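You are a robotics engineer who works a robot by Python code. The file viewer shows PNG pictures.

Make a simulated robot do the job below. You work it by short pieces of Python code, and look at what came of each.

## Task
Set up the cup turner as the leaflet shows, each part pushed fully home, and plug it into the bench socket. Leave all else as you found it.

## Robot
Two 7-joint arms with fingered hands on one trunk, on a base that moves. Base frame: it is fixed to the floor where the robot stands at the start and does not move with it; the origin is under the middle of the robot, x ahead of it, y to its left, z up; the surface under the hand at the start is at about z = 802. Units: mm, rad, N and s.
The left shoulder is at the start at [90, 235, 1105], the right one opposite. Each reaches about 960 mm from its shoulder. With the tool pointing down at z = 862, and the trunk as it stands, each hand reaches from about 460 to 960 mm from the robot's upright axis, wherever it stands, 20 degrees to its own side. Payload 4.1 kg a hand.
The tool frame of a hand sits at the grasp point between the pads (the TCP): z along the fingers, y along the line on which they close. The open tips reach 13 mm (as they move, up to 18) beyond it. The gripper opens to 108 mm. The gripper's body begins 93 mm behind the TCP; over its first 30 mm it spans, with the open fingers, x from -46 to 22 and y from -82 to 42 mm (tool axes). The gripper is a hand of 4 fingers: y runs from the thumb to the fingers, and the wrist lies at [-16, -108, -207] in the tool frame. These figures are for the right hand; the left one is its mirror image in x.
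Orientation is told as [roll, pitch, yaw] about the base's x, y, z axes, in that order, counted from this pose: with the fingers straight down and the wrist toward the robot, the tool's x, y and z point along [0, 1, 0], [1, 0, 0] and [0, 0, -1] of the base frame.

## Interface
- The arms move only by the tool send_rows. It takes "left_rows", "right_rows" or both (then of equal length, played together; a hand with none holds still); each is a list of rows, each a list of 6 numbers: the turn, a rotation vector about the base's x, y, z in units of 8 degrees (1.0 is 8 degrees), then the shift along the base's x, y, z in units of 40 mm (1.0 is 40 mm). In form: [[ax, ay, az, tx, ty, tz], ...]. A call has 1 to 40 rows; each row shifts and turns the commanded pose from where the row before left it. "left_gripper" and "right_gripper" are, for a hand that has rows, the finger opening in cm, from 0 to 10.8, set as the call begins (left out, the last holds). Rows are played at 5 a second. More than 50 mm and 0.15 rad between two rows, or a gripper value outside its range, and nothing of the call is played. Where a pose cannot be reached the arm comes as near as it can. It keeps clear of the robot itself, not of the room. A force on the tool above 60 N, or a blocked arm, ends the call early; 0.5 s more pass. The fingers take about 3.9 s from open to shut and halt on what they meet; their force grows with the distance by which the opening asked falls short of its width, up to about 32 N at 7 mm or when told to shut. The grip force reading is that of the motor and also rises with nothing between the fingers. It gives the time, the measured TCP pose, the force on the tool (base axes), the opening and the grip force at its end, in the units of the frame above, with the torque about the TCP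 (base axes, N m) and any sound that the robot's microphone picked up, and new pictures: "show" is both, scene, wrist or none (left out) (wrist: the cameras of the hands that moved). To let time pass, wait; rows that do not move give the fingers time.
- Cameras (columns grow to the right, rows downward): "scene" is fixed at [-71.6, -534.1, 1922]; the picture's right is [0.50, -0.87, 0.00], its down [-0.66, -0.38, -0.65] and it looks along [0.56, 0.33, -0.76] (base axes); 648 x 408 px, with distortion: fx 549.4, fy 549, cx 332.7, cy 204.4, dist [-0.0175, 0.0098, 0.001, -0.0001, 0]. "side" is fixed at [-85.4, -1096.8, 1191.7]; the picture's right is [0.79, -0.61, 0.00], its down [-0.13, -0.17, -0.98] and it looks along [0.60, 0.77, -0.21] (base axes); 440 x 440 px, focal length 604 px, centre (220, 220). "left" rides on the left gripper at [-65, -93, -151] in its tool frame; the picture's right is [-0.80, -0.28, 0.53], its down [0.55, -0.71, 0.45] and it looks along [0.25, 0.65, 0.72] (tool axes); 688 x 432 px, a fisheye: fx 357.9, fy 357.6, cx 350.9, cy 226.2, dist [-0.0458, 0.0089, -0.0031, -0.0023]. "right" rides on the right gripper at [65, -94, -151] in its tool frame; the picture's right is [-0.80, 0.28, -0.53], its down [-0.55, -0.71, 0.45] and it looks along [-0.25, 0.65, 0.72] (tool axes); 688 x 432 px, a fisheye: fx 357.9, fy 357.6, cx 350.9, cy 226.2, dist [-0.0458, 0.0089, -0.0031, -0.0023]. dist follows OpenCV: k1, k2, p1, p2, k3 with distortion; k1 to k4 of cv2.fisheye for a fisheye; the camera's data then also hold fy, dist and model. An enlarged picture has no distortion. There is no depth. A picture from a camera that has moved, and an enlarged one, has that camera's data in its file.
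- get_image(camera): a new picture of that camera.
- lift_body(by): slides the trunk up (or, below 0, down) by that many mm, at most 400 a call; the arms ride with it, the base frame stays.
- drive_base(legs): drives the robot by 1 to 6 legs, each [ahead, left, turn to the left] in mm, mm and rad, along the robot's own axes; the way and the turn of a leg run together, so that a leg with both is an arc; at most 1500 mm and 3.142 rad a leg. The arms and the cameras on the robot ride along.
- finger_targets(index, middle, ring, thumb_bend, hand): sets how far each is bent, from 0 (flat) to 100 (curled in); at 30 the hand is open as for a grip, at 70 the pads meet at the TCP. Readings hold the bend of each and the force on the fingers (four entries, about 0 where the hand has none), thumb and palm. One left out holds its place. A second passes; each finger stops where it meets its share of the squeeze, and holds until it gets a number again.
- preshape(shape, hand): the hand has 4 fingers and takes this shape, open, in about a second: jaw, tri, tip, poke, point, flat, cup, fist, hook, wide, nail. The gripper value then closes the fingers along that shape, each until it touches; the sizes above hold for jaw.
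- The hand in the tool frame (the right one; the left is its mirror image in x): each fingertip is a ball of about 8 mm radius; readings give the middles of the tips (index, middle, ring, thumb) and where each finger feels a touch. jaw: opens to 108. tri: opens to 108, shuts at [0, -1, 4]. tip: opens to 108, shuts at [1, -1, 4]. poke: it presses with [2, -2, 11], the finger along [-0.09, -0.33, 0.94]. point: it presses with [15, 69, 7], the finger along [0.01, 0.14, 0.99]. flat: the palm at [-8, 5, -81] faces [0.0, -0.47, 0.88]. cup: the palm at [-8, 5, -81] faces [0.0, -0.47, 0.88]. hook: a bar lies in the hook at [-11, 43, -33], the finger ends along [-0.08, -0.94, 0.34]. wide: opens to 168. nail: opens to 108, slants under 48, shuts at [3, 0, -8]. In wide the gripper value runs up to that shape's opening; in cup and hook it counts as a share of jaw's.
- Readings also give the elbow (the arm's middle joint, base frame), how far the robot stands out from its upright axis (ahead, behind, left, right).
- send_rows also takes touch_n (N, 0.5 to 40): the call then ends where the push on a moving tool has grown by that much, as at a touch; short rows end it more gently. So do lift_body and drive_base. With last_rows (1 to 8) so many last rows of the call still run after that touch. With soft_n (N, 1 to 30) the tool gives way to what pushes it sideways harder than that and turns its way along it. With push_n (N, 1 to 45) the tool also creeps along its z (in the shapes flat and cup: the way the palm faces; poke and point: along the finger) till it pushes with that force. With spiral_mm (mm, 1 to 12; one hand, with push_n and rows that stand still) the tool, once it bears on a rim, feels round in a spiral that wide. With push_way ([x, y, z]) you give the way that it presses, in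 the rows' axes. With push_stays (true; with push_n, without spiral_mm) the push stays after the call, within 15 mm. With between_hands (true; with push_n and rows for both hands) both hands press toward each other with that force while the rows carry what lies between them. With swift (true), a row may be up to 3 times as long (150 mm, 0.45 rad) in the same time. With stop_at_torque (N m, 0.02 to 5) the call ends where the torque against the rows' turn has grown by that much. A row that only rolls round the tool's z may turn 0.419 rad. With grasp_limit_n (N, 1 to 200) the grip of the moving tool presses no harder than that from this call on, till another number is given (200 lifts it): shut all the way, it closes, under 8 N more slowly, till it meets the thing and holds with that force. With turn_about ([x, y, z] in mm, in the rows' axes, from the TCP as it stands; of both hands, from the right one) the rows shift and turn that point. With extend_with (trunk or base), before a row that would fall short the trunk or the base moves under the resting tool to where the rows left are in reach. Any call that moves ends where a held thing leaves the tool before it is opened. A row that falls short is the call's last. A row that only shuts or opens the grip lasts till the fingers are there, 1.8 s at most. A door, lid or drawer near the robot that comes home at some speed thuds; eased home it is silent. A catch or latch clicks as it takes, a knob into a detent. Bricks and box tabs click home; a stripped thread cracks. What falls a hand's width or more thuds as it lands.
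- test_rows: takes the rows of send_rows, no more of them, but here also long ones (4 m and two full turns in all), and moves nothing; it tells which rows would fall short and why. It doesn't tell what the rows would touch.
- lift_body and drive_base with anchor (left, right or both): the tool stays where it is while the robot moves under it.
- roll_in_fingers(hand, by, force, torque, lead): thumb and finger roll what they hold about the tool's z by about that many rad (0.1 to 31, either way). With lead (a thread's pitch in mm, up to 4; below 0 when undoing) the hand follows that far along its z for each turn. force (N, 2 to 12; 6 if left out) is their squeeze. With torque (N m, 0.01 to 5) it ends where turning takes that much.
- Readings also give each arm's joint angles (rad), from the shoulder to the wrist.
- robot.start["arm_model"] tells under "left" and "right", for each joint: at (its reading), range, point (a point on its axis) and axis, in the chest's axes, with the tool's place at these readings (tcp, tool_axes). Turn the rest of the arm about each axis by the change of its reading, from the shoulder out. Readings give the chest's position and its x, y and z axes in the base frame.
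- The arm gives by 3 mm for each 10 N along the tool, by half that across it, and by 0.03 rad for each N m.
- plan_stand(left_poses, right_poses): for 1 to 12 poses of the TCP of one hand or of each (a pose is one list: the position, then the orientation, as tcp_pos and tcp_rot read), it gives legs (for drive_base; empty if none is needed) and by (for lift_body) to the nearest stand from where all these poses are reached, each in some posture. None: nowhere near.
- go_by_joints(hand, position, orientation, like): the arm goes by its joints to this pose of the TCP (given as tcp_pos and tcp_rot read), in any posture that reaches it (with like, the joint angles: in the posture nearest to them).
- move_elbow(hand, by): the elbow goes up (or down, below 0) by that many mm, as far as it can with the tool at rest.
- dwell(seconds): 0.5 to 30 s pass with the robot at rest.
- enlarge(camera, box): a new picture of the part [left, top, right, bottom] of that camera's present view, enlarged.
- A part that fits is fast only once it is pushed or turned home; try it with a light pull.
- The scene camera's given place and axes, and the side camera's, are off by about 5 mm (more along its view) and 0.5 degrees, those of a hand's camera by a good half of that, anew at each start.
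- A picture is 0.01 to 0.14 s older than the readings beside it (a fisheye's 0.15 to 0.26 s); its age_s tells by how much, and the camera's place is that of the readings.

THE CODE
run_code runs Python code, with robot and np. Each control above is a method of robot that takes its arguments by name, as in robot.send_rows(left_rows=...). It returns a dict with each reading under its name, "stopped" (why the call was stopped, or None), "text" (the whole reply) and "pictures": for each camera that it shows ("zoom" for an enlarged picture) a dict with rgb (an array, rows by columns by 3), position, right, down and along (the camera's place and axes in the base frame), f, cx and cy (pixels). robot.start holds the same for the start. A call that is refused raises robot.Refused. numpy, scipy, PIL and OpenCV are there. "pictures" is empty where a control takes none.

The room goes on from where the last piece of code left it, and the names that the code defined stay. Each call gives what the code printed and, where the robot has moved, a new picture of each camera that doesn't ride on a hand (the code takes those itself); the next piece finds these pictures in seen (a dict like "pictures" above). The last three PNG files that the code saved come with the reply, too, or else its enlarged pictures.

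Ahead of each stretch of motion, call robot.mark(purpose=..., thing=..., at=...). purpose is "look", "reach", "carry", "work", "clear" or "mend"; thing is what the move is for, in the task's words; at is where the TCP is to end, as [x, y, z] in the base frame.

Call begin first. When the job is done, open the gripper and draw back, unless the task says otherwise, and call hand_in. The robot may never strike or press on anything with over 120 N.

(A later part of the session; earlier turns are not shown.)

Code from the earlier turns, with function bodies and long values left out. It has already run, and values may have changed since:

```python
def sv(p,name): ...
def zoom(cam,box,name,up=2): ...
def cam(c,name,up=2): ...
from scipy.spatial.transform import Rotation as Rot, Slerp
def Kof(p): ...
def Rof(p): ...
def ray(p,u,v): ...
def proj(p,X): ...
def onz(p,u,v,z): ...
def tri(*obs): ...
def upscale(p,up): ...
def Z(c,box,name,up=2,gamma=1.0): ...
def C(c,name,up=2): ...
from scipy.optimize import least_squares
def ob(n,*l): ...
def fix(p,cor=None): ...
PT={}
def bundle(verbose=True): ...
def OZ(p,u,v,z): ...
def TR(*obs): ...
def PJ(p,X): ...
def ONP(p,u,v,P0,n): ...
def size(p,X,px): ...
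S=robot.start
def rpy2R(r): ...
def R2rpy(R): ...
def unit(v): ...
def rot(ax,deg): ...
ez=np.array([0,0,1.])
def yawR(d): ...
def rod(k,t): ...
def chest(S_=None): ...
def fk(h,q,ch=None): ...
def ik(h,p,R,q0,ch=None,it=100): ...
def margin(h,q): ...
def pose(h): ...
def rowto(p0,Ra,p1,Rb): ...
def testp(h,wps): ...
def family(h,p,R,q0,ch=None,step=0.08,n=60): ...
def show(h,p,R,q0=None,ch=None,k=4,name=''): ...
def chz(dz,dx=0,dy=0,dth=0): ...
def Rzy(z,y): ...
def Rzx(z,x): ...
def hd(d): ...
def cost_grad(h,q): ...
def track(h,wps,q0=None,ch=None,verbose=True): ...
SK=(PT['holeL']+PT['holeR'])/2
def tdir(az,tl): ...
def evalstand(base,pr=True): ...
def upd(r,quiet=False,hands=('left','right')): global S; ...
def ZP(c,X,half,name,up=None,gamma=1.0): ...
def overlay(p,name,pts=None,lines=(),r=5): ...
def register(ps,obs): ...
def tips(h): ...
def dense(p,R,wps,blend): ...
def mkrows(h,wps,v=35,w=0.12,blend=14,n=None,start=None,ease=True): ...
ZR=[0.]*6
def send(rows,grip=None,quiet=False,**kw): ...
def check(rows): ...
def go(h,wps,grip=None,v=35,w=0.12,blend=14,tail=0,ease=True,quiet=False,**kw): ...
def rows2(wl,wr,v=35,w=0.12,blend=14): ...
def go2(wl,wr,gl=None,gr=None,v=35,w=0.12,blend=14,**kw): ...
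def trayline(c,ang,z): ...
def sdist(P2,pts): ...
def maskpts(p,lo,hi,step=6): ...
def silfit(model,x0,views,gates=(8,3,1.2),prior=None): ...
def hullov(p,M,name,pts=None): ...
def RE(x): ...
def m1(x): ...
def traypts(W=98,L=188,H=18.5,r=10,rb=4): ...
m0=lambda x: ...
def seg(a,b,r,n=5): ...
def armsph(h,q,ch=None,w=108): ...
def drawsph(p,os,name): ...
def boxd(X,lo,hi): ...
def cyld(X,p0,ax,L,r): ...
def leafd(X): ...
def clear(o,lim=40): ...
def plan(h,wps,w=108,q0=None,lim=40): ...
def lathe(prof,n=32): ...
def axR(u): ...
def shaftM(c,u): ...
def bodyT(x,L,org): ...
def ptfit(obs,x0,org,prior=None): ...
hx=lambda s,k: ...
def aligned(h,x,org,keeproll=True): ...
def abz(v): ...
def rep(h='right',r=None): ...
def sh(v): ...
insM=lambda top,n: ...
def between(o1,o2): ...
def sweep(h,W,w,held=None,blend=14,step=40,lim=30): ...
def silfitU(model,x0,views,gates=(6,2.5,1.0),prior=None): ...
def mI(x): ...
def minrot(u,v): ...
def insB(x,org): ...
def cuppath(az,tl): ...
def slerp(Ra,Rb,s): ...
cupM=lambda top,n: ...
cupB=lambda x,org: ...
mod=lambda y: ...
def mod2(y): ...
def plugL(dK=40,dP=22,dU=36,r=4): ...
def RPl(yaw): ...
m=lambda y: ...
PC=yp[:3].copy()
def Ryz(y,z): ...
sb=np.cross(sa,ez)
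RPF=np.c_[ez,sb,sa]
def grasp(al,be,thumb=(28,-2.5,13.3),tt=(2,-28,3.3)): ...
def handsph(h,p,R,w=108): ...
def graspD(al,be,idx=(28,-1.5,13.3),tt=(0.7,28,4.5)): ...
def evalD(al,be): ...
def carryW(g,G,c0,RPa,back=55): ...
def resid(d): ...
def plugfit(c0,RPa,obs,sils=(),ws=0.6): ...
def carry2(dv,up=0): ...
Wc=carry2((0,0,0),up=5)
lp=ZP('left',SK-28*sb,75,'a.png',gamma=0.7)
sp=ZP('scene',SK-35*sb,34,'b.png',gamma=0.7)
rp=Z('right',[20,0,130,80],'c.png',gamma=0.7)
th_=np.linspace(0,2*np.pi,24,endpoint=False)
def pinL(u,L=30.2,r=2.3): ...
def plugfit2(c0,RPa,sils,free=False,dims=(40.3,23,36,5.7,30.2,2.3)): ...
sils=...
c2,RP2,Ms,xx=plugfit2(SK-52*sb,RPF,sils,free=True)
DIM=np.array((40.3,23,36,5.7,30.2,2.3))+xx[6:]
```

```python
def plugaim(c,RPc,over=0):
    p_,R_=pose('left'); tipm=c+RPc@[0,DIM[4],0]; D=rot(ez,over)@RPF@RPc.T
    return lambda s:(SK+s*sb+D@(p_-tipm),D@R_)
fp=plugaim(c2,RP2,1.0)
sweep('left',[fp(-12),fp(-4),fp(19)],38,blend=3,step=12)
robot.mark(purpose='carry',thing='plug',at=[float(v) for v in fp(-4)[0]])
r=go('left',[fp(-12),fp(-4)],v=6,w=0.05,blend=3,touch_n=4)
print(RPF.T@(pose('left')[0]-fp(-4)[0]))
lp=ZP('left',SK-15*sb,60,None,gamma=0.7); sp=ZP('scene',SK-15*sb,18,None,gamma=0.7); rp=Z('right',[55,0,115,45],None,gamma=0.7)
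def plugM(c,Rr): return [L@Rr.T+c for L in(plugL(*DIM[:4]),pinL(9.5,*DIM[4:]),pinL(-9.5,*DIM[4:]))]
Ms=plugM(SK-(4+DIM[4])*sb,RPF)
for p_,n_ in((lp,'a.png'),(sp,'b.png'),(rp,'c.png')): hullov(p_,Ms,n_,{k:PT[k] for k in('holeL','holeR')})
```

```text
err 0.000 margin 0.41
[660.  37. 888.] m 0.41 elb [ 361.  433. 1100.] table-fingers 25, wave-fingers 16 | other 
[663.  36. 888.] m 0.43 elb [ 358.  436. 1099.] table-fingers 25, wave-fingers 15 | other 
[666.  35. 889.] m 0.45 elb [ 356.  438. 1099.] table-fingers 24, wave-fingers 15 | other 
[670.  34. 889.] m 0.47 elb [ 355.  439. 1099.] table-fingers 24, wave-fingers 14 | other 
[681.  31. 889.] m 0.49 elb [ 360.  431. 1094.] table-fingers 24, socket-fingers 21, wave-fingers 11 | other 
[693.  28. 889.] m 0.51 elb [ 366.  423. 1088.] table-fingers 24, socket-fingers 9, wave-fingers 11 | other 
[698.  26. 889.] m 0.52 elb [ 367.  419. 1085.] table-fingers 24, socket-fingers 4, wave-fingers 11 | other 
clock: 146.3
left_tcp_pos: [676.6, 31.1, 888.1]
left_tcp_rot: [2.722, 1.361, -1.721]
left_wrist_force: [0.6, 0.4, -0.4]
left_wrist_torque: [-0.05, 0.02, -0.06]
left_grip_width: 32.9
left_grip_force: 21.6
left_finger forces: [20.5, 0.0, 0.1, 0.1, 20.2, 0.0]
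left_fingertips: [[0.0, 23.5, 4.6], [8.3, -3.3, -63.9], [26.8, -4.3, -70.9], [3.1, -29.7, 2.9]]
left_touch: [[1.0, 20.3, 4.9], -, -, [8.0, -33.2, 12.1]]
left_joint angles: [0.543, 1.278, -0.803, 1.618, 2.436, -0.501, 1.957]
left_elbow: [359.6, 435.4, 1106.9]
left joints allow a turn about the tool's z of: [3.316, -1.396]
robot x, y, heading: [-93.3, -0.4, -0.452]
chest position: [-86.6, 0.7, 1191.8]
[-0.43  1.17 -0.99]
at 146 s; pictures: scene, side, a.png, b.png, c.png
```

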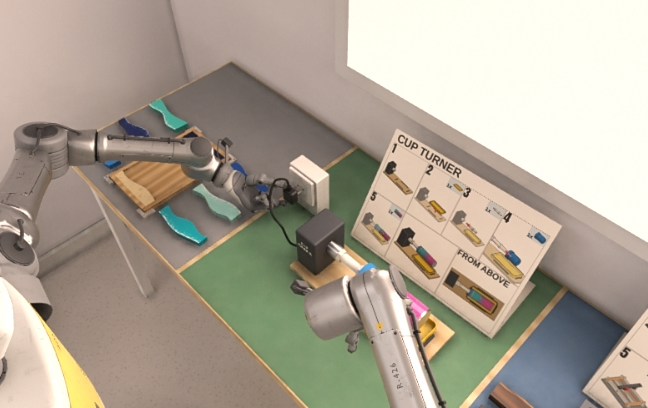

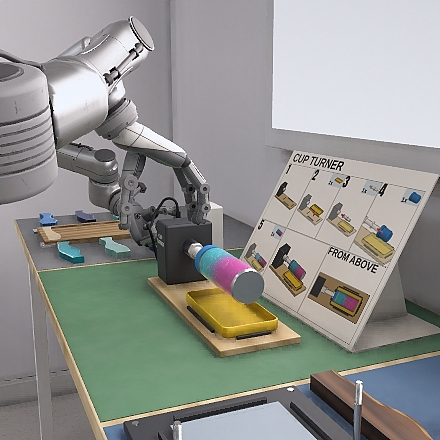

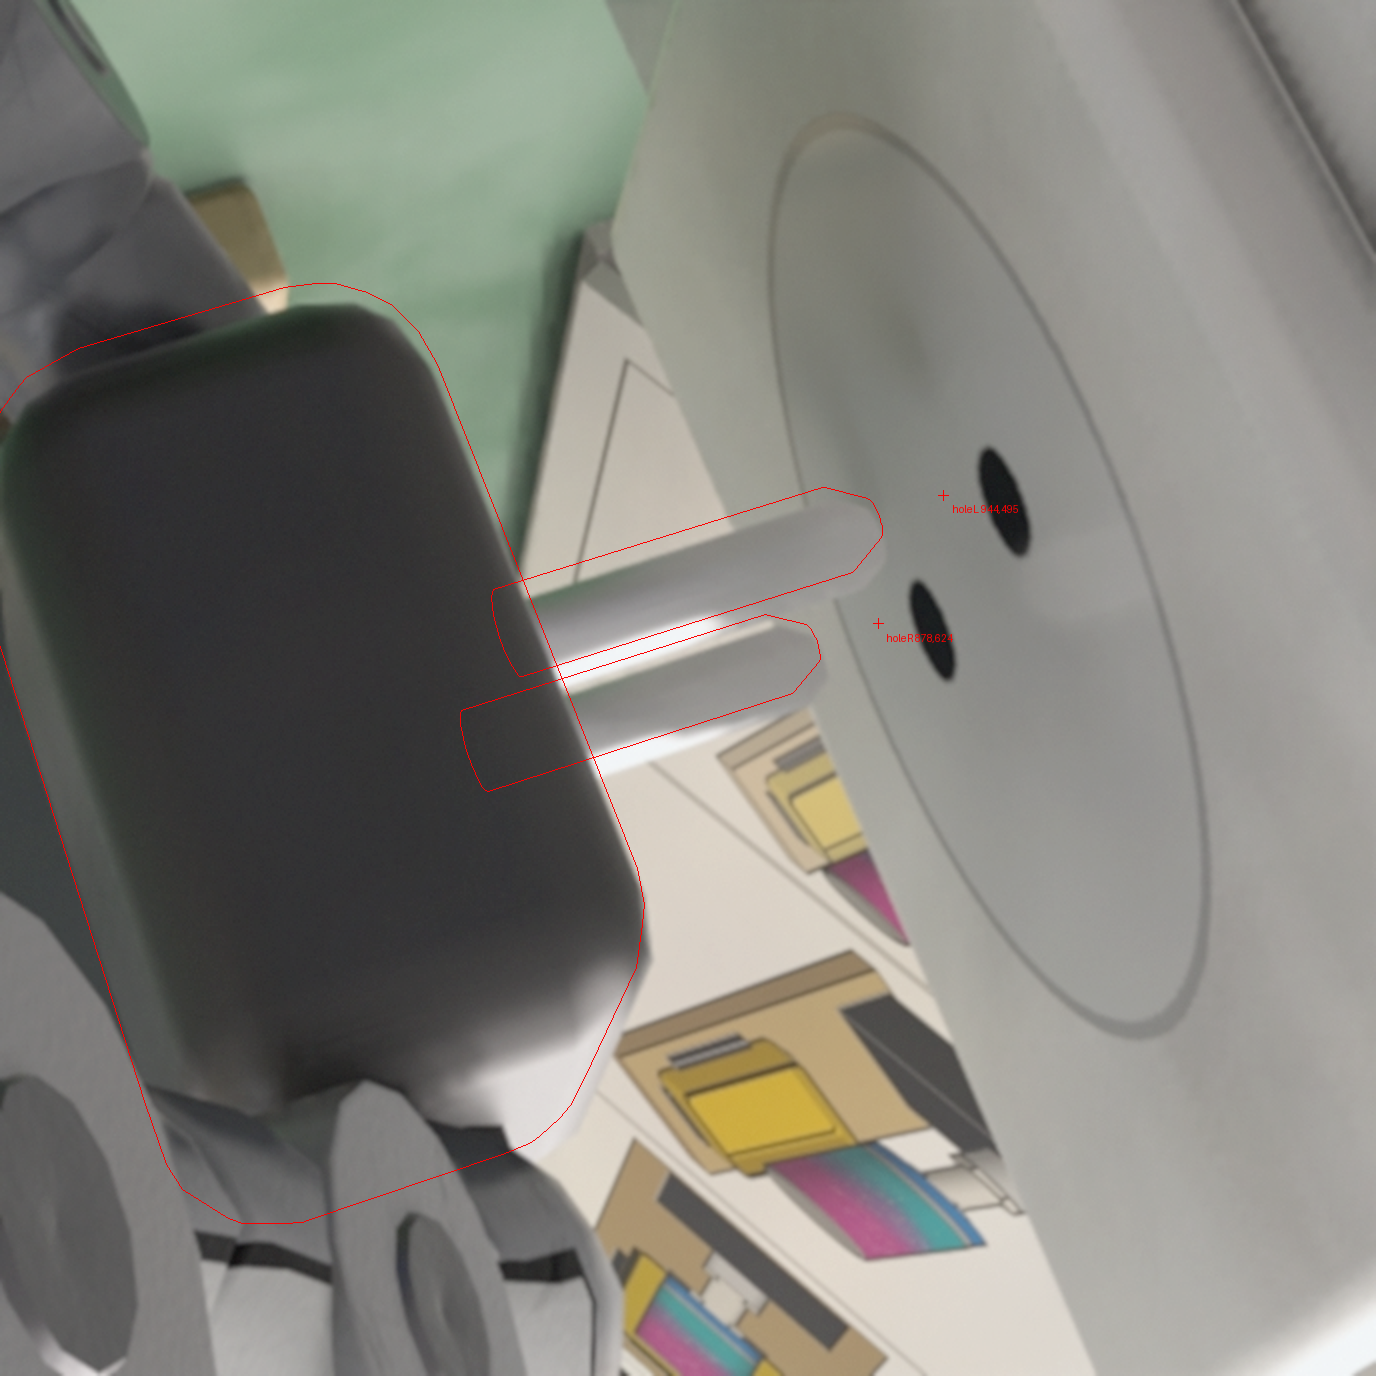

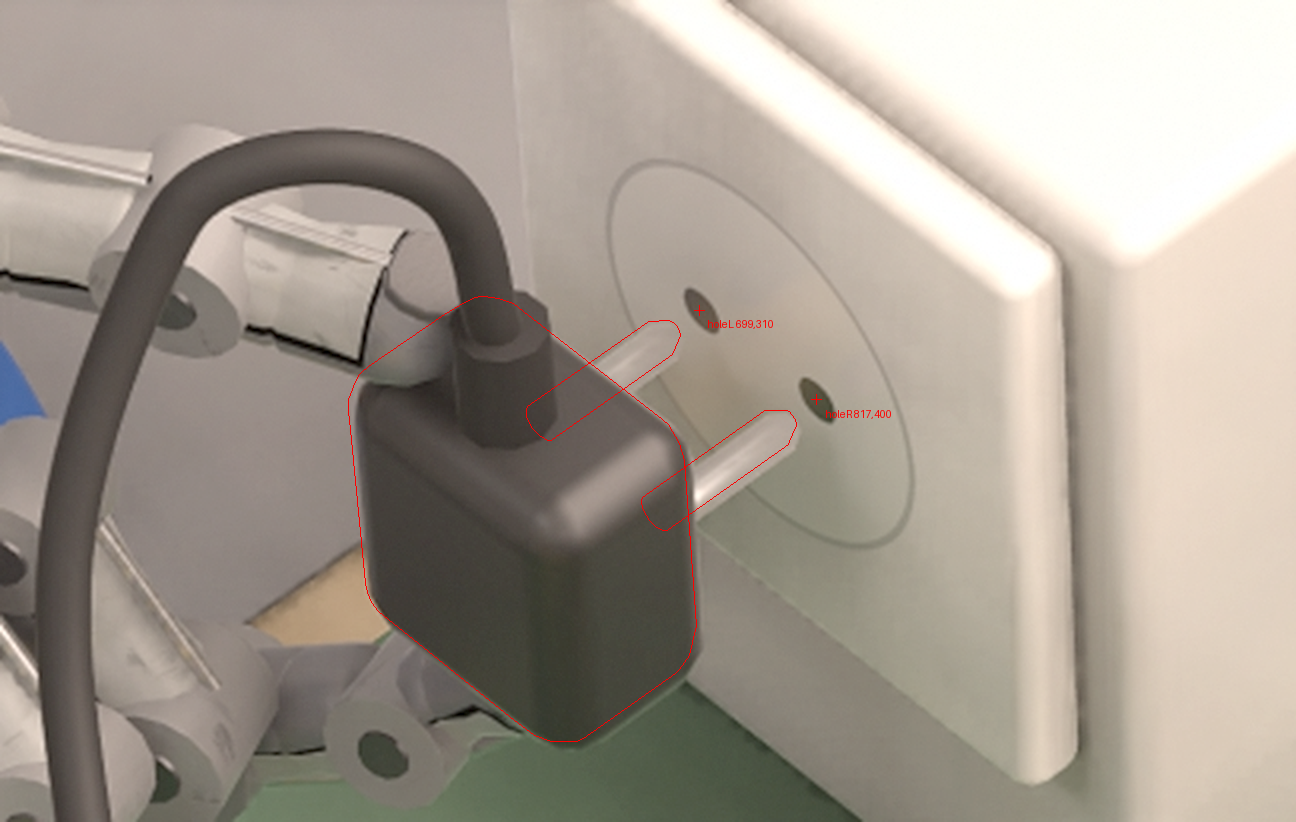

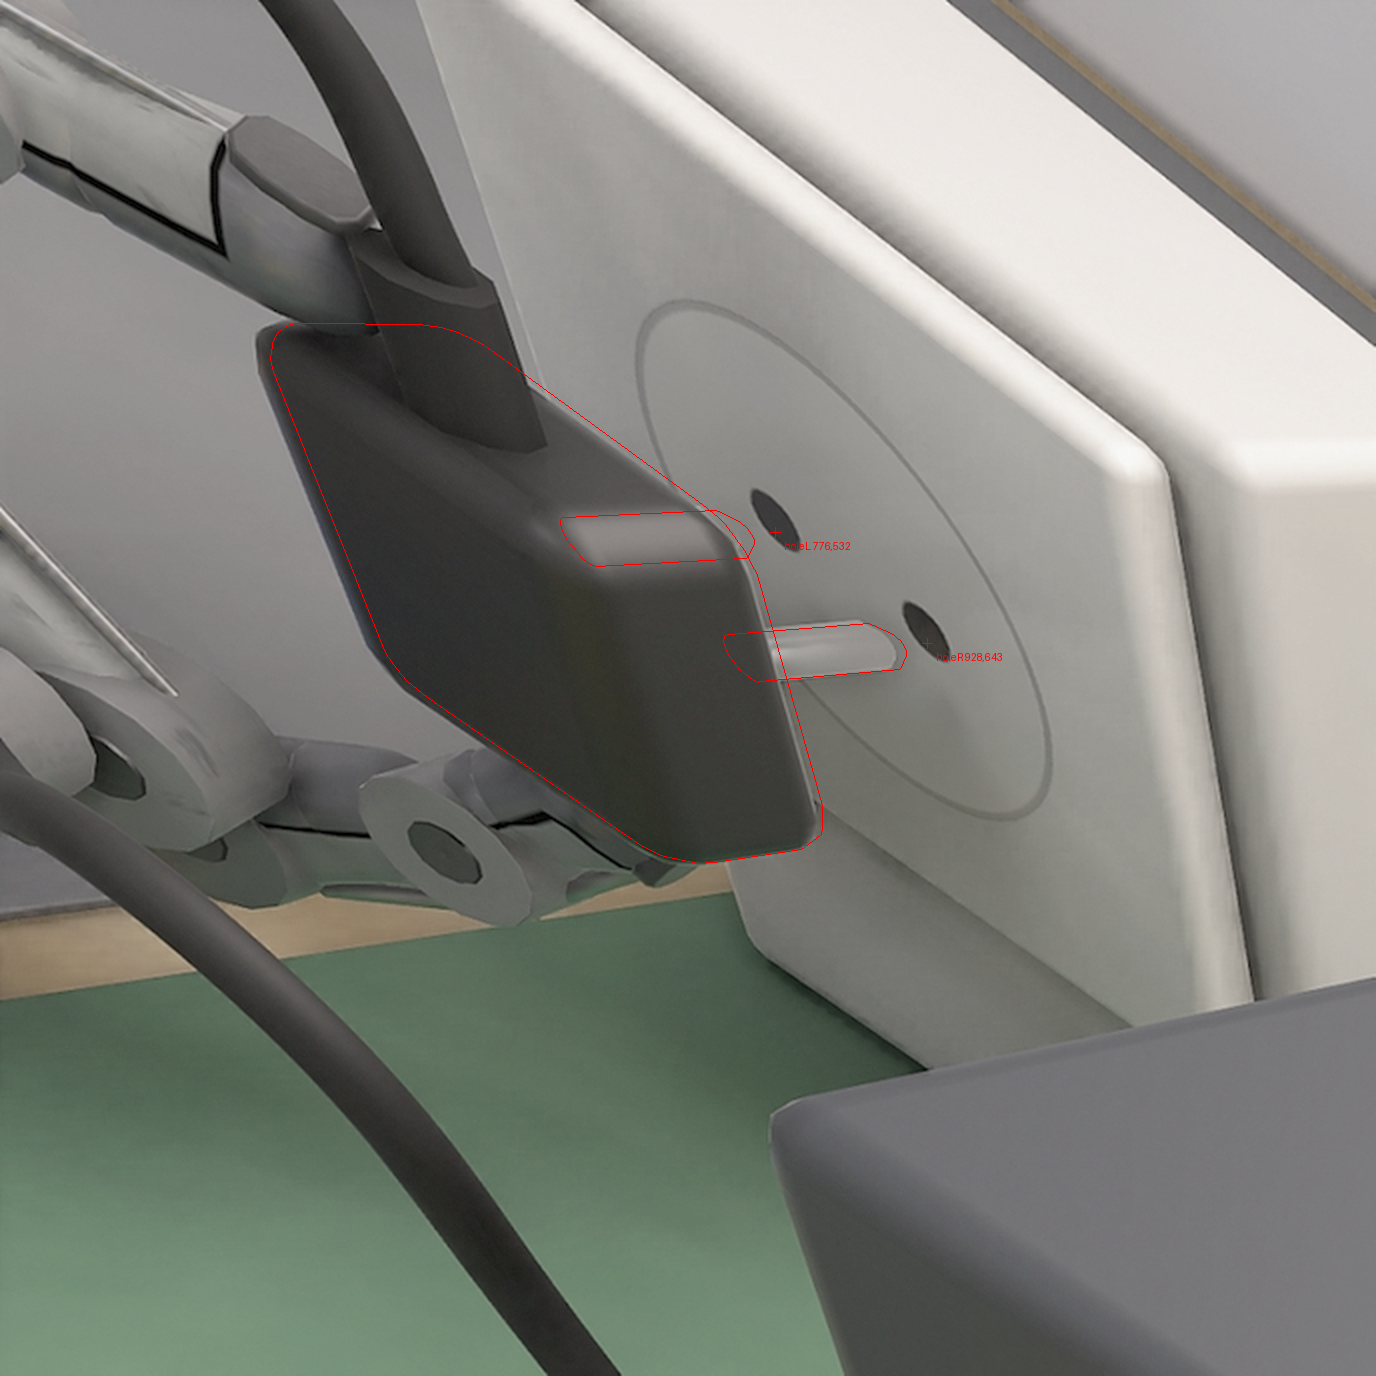

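```python
register([lp],[(lp,'holeL',1004.5,502),(lp,'holeR',933,630.5)]*3)
register([rp],[(rp,'holeL',776,520),(rp,'holeR',926.5,631)]*3)
register([sp],[(sp,'holeL',701.5,311),(sp,'holeR',817.5,400)]*3)
sils=[(lp,'B',[(330,303),(365,307),(405,335),(435,378),(480,485),(520,578),(600,775),(640,880),(651,955),(610,1060),(578,1130),(200,333),(80,367),(30,400),(2,460),(20,715),(70,875),(120,1030)]),
(lp,'U',[(540,595),(700,545),(820,508),(886,552),(862,592),(700,644),(580,682)]),
(lp,'D',[(600,682),(750,635),(827,676),(803,713),(700,746),(610,773)]),
(sp,'B',[(356,405),(360,490),(368,590),(420,652),(500,717),(570,750),(620,726),(680,686),(702,645),(698,570),(691,465),(670,424),(600,372)]),
(sp,'U',[(610,360),(650,332),(681,345),(670,369),(640,390)]),
(sp,'D',[(705,462),(760,422),(799,433),(788,457),(710,511)]),
(rp,'B',[(256,345),(262,385),(310,505),(365,640),(405,690),(520,768),(640,848),(700,864),(795,848),(815,815),(790,715),(750,575),(690,505),(570,417)]),
(rp,'D',[(780,627),(850,620),(896,652),(885,671),(800,679)])]
c3,RP3,Ms,xx=plugfit2(SK-37*sb,RPF,sils,dims=DIM)
print('tips rel holes KPU',RPF.T@(c3+RP3@[0,DIM[4],9.5]-PT['holeL']),RPF.T@(c3+RP3@[0,DIM[4],-9.5]-PT['holeR']))
for p_,n_ in((lp,'a.png'),(sp,'b.png')): hullov(p_,Ms,n_,{k:PT[k] for k in('holeL','holeR')})
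```

```text
left#7 [ 0.02 -0.16  0.02] [-2.33 -0.18  0.58] res [0.07 0.02 0.07 0.02 0.07 0.02]
right#8 [-0.05  0.   -0.08] [-0.08  0.44  0.17] res [0.09 0.09 0.09 0.09 0.09 0.09]
scene#9 [ 0.   -0.01 -0.01] [ 0.01  0.   -0.03] res [0.06 0.06 0.06 0.06 0.06 0.06]
KPU shift, rot [-0.43 -0.28 -1.15  0.87 -0.15  0.08] rms 0.73 max 2.0
tips rel holes KPU [-0.47 -6.34 -0.75] [-0.49 -6.1  -0.6 ]
at 146 s; pictures: a.png, b.png
```

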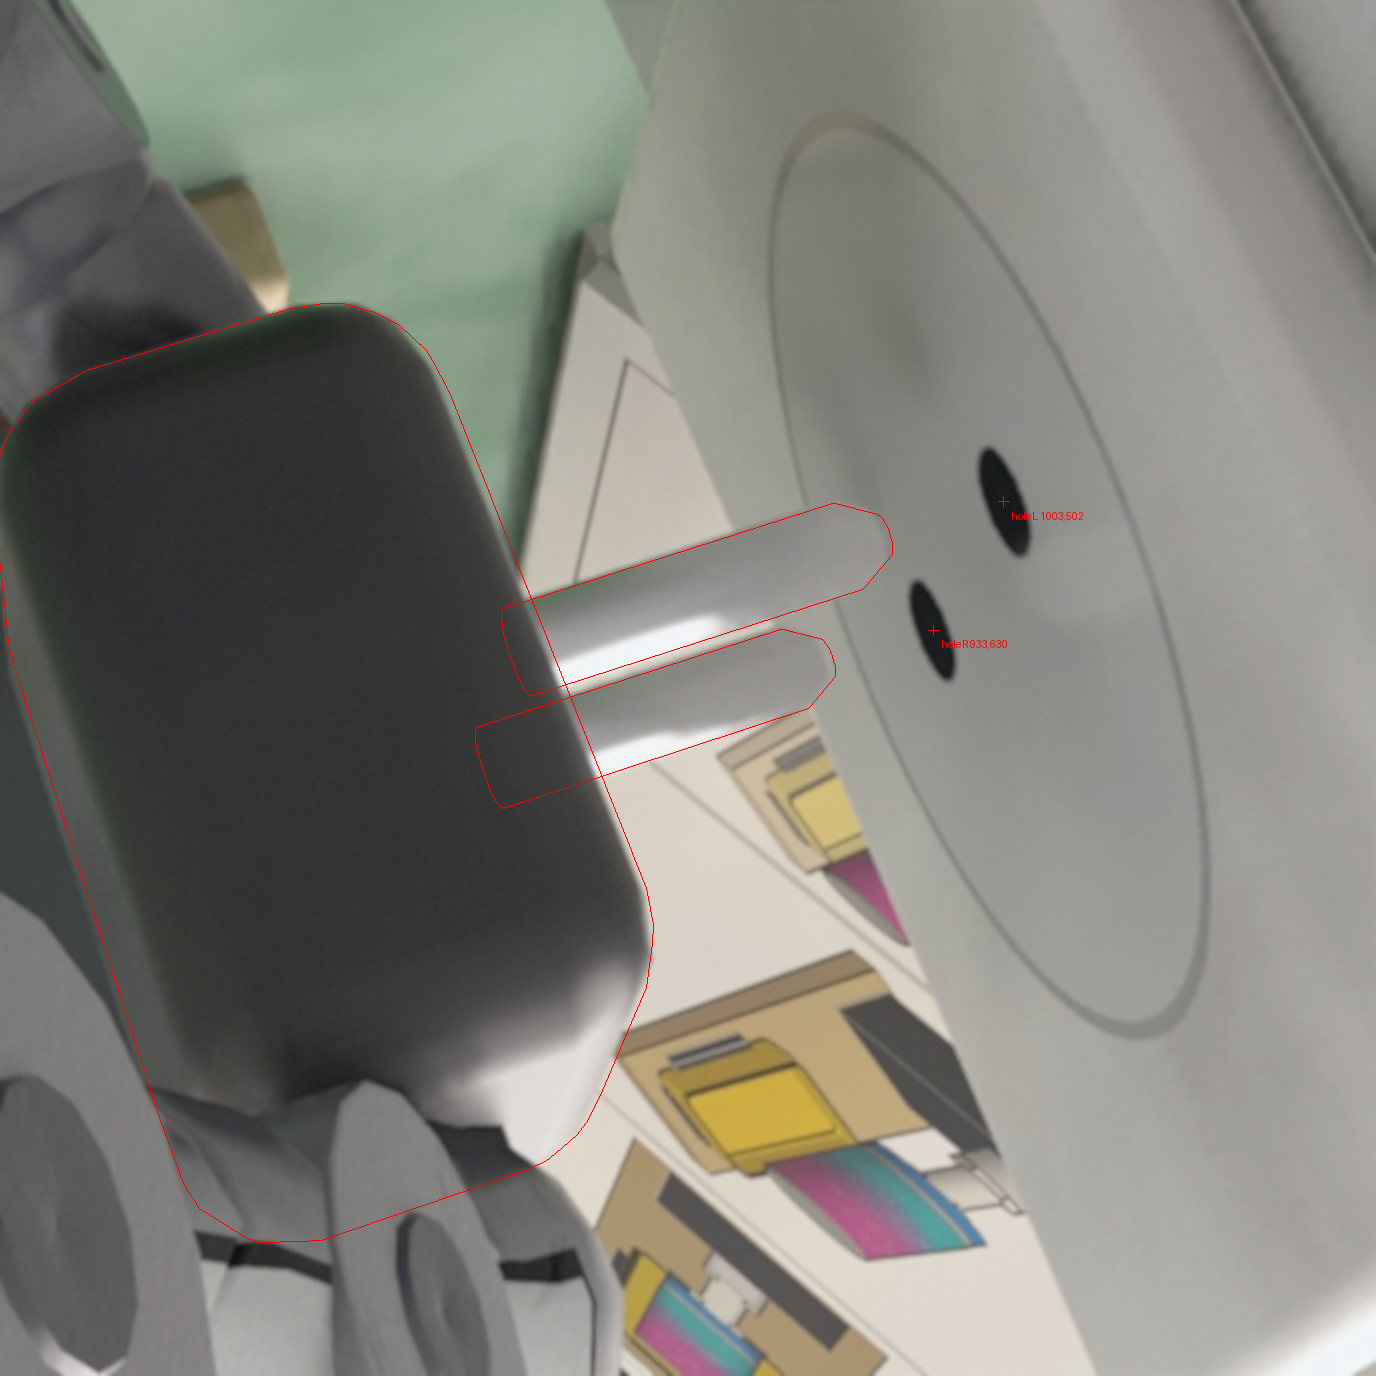

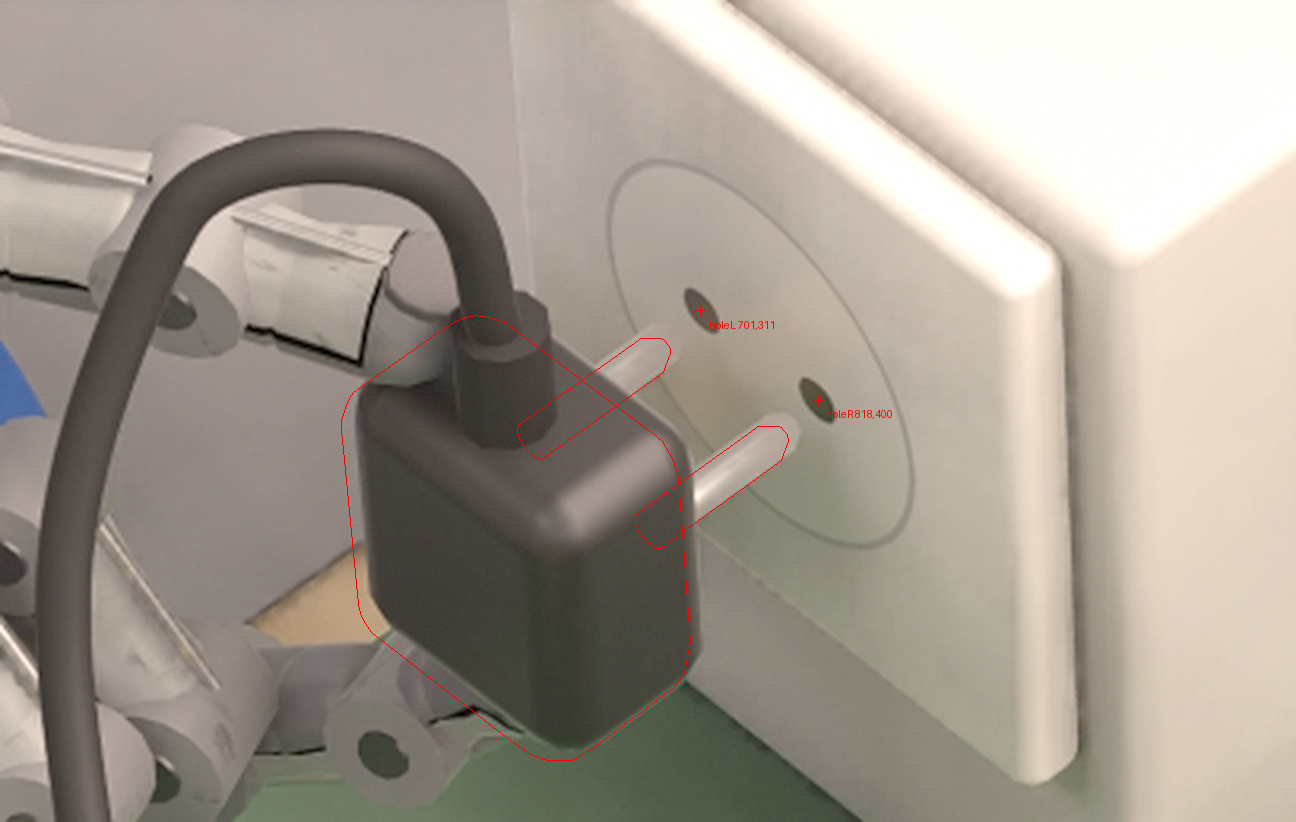

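```python
pa,Ra=pose('left'); pin0=pa+RPF@np.array([0.45,3.8,0.75])   # TCP when the pin tips are at the face
robot.mark(purpose='work',thing='plug',at=[float(v) for v in pin0+19*sb])
r=send({'left':[sh(RPF@np.array([0.45,1.5,0.75]))]+[sh(2.2*sb)]*10+[ZR]*2},touch_n=7)
print('KPU from face contact',RPF.T@(pose('left')[0]-pin0),'F',RPF.T@np.array(S['left_wrist_force']))
def look():
    global lp,sp,rp
    lp=ZP('left',SK-10*sb,70,'a.png',gamma=0.7); sp=ZP('scene',SK-15*sb,18,'b.png',gamma=0.7); rp=Z('right',[55,0,115,45],'c.png',gamma=0.7)
look()
```

```text
clock: 148.6
left_tcp_pos: [687.0, 28.5, 887.1]
left_tcp_rot: [2.725, 1.357, -1.715]
left_wrist_force: [-1.1, 1.3, -0.3]
left_wrist_torque: [-0.11, -0.02, -0.04]
left_grip_width: 33.0
left_grip_force: 21.6
left_finger forces: [20.2, 0.0, 0.0, 0.0, 21.2, 0.0]
left_fingertips: [[0.0, 23.5, 4.6], [8.3, -3.3, -63.9], [26.8, -4.3, -70.9], [3.1, -29.7, 2.9]]
left_touch: [[1.2, 19.1, 4.9], -, -, [9.0, -33.4, 11.5]]
left_joint angles: [0.562, 1.251, -0.798, 1.569, 2.426, -0.531, 1.958]
left_elbow: [362.6, 426.3, 1100.9]
left joints allow a turn about the tool's z of: [3.142, -1.396]
robot x, y, heading: [-93.3, -0.4, -0.454]
chest position: [-87.0, 0.7, 1191.8]
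stopped in row 9 (left hand): the force on the tool changed by as much as was asked; the commanded pose now lies on the row's line, as far along as the tool got
STOPPED stopped in row 9 (left hand): the force on the tool changed by as much as was asked; the commanded pose now lies on the row's line, as far along as the tool got
KPU from face contact [-1.45  6.92 -0.53] F [-0.3  -1.4   0.97]
at 149 s; pictures: scene, side, a.png, b.png, c.png
```

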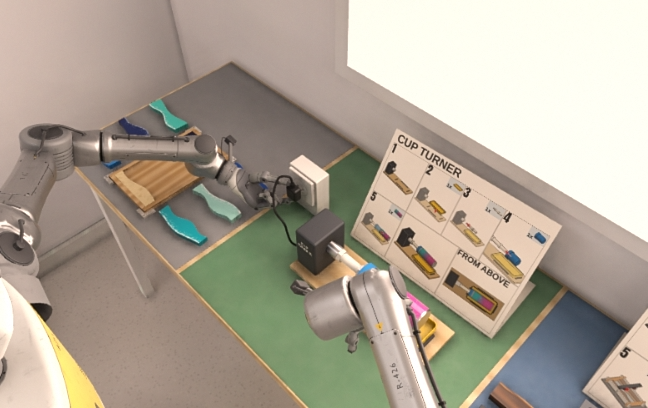

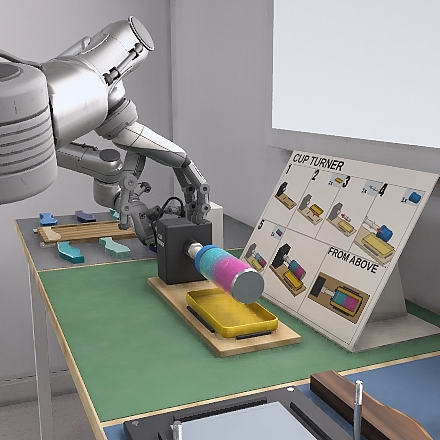

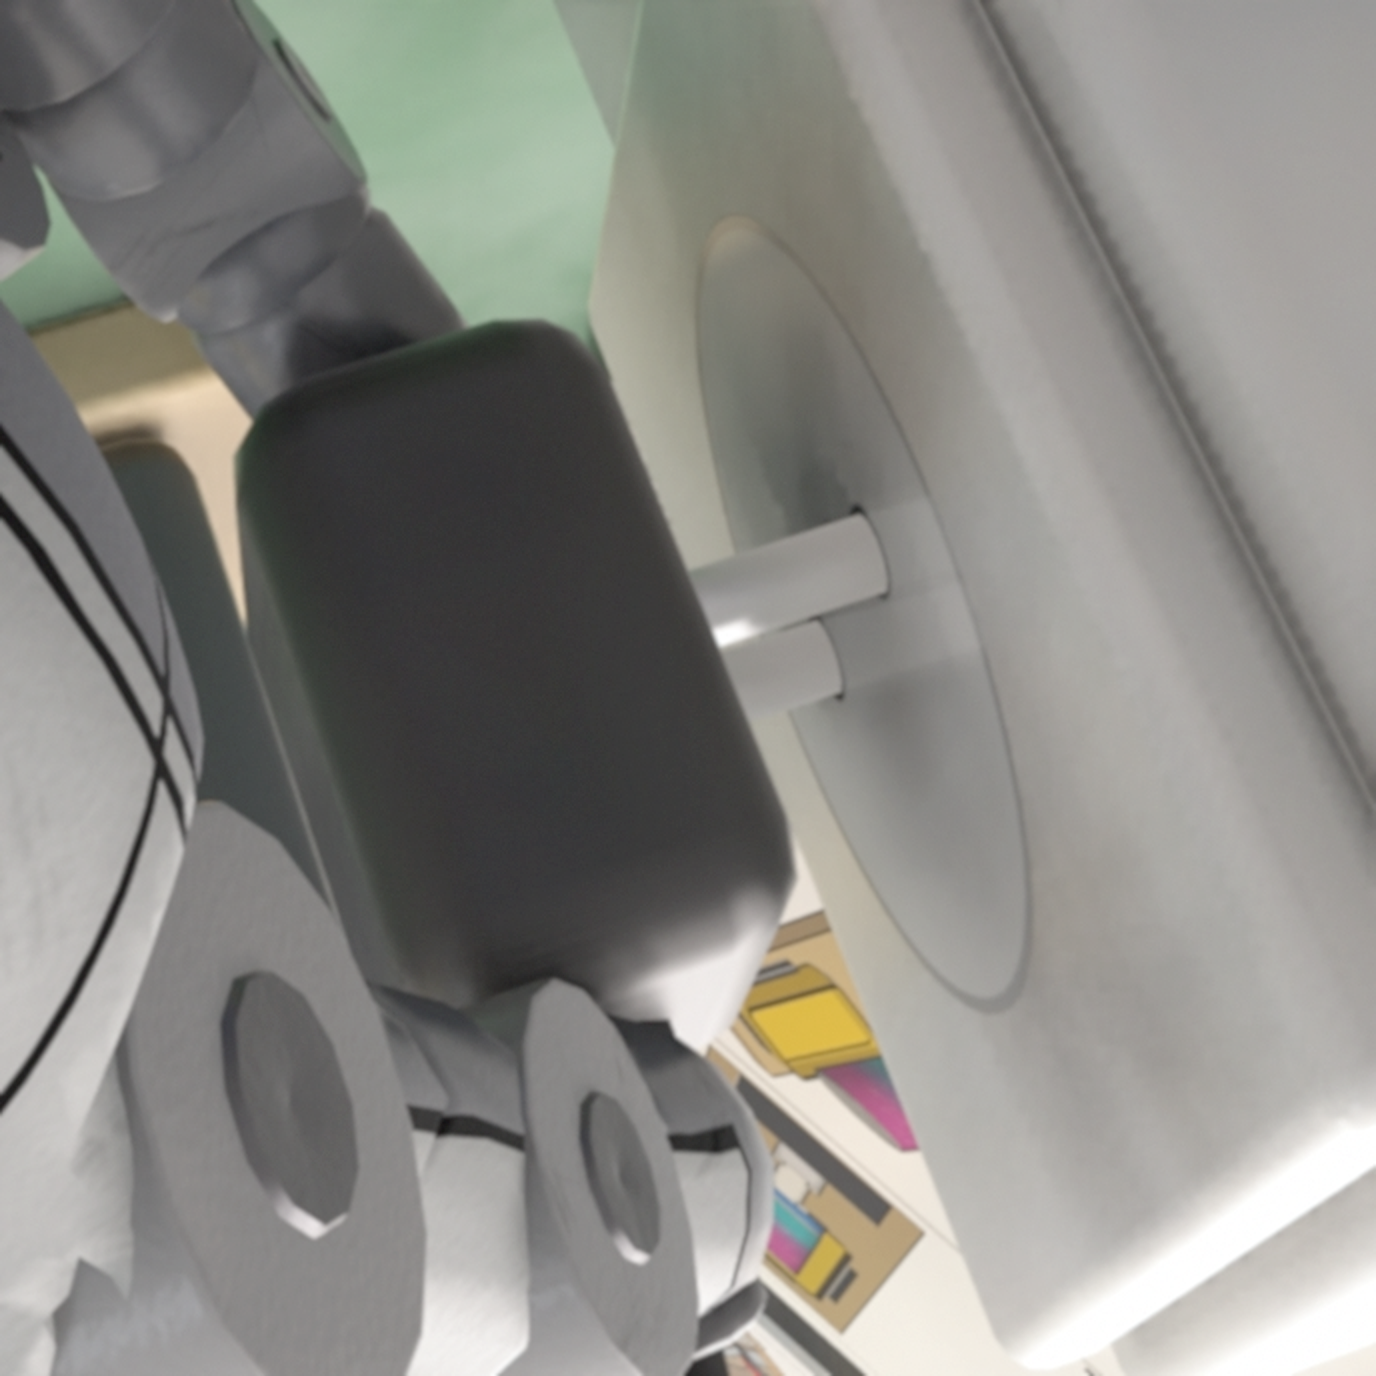

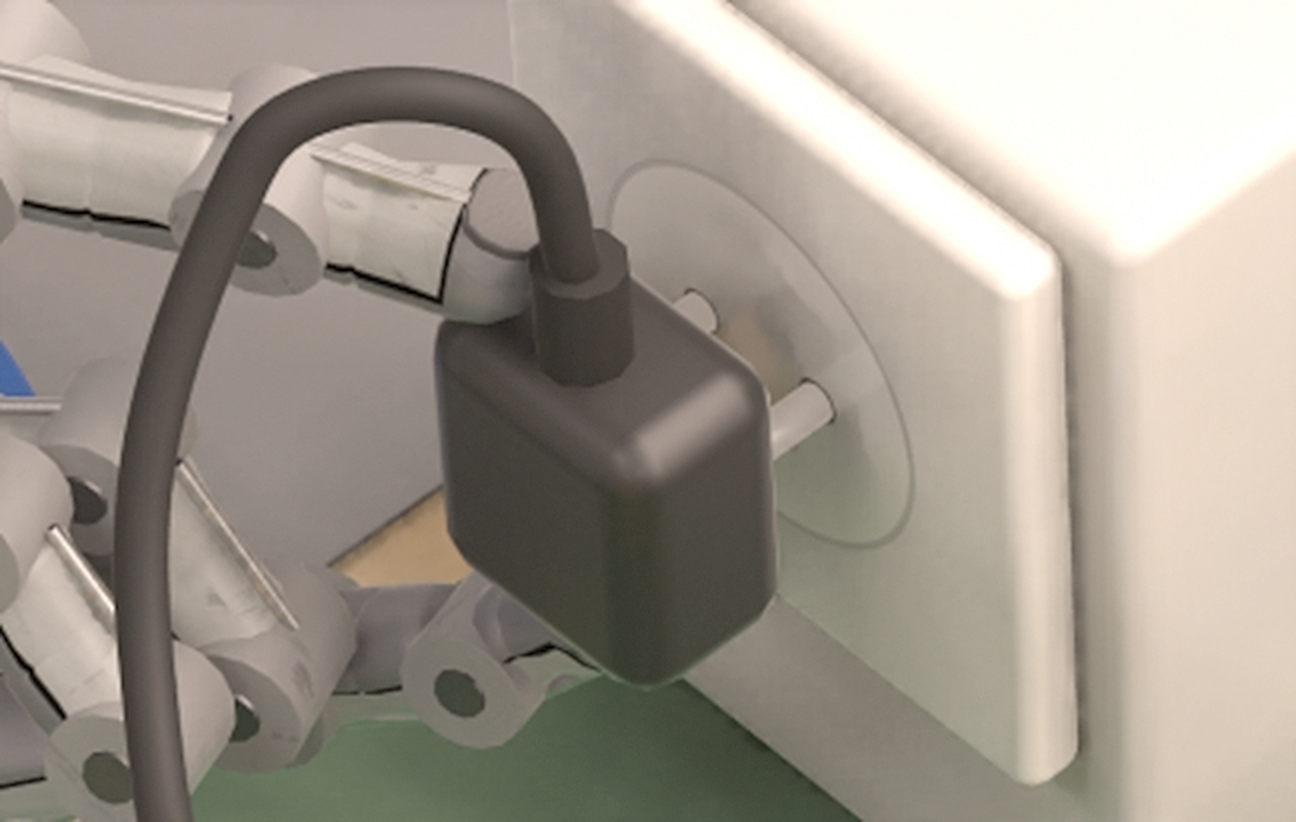

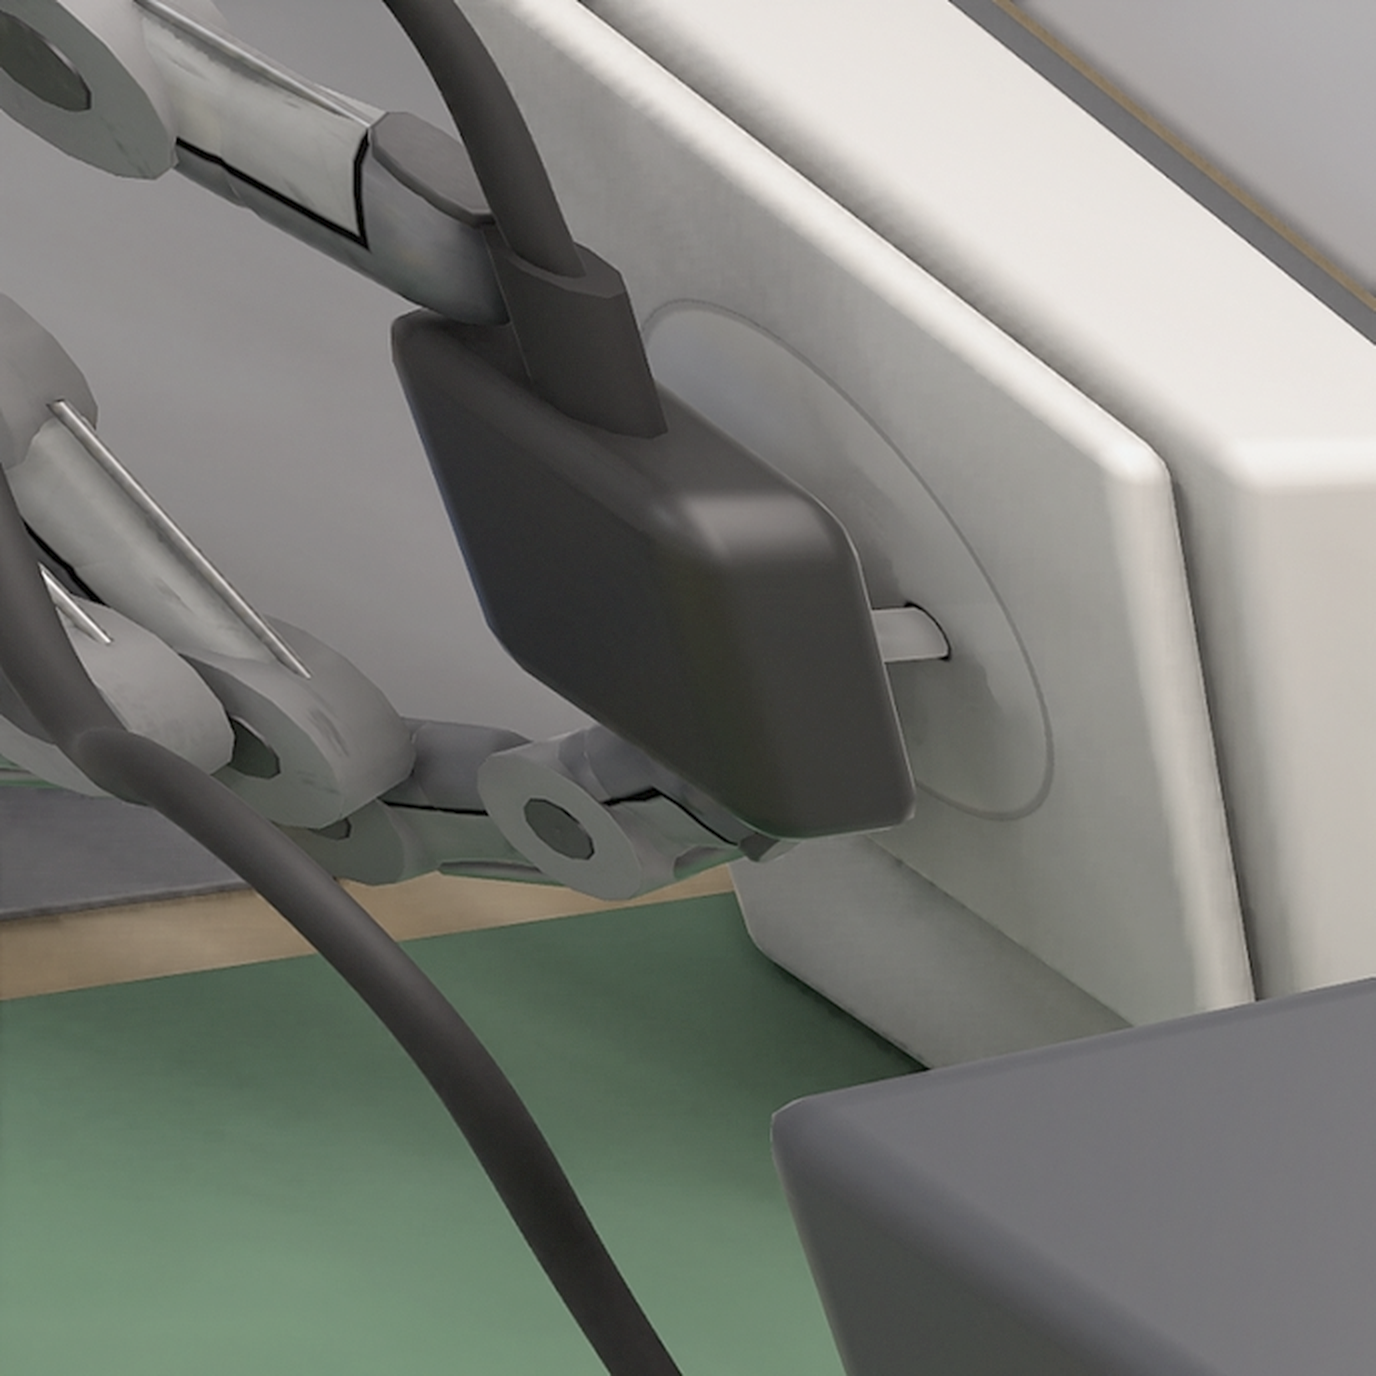

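```python
r=send({'left':[sh(1.6*sb)]*15+[ZR]*2},touch_n=18)
print('KPU from face contact',RPF.T@(pose('left')[0]-pin0),'F',RPF.T@np.array(S['left_wrist_force']))
look()
```

```text
clock: 151.3
left_tcp_pos: [694.6, 27.4, 887.8]
left_tcp_rot: [2.736, 1.354, -1.713]
left_wrist_force: [-4.6, 2.0, -2.2]
left_wrist_torque: [-0.06, -0.02, -0.1]
left_grip_width: 32.3
left_grip_force: 22.2
left_finger forces: [21.6, 0.0, 0.0, 0.1, 20.0, 0.0]
left_fingertips: [[0.5, 23.1, 3.4], [8.3, -3.3, -63.9], [26.8, -4.3, -70.9], [2.6, -32.3, 3.5]]
left_touch: [[1.1, 18.4, 5.6], -, -, [9.6, -35.2, 12.1]]
left_joint angles: [0.567, 1.229, -0.785, 1.531, 2.421, -0.562, 1.948]
left_elbow: [369.3, 422.9, 1095.9]
left joints allow a turn about the tool's z of: [3.142, -1.222]
robot x, y, heading: [-93.1, -0.4, -0.454]
chest position: [-87.0, 1.0, 1191.7]
stopped in row 11 (left hand): the force on the tool changed by as much as was asked; the commanded pose now lies on the row's line, as far along as the tool got
STOPPED stopped in row 11 (left hand): the force on the tool changed by as much as was asked; the commanded pose now lies on the row's line, as far along as the tool got
KPU from face contact [-0.75 14.54  0.4 ] F [-2.2  -4.96  0.72]
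at 151 s; pictures: scene, side, a.png, b.png, c.png
```

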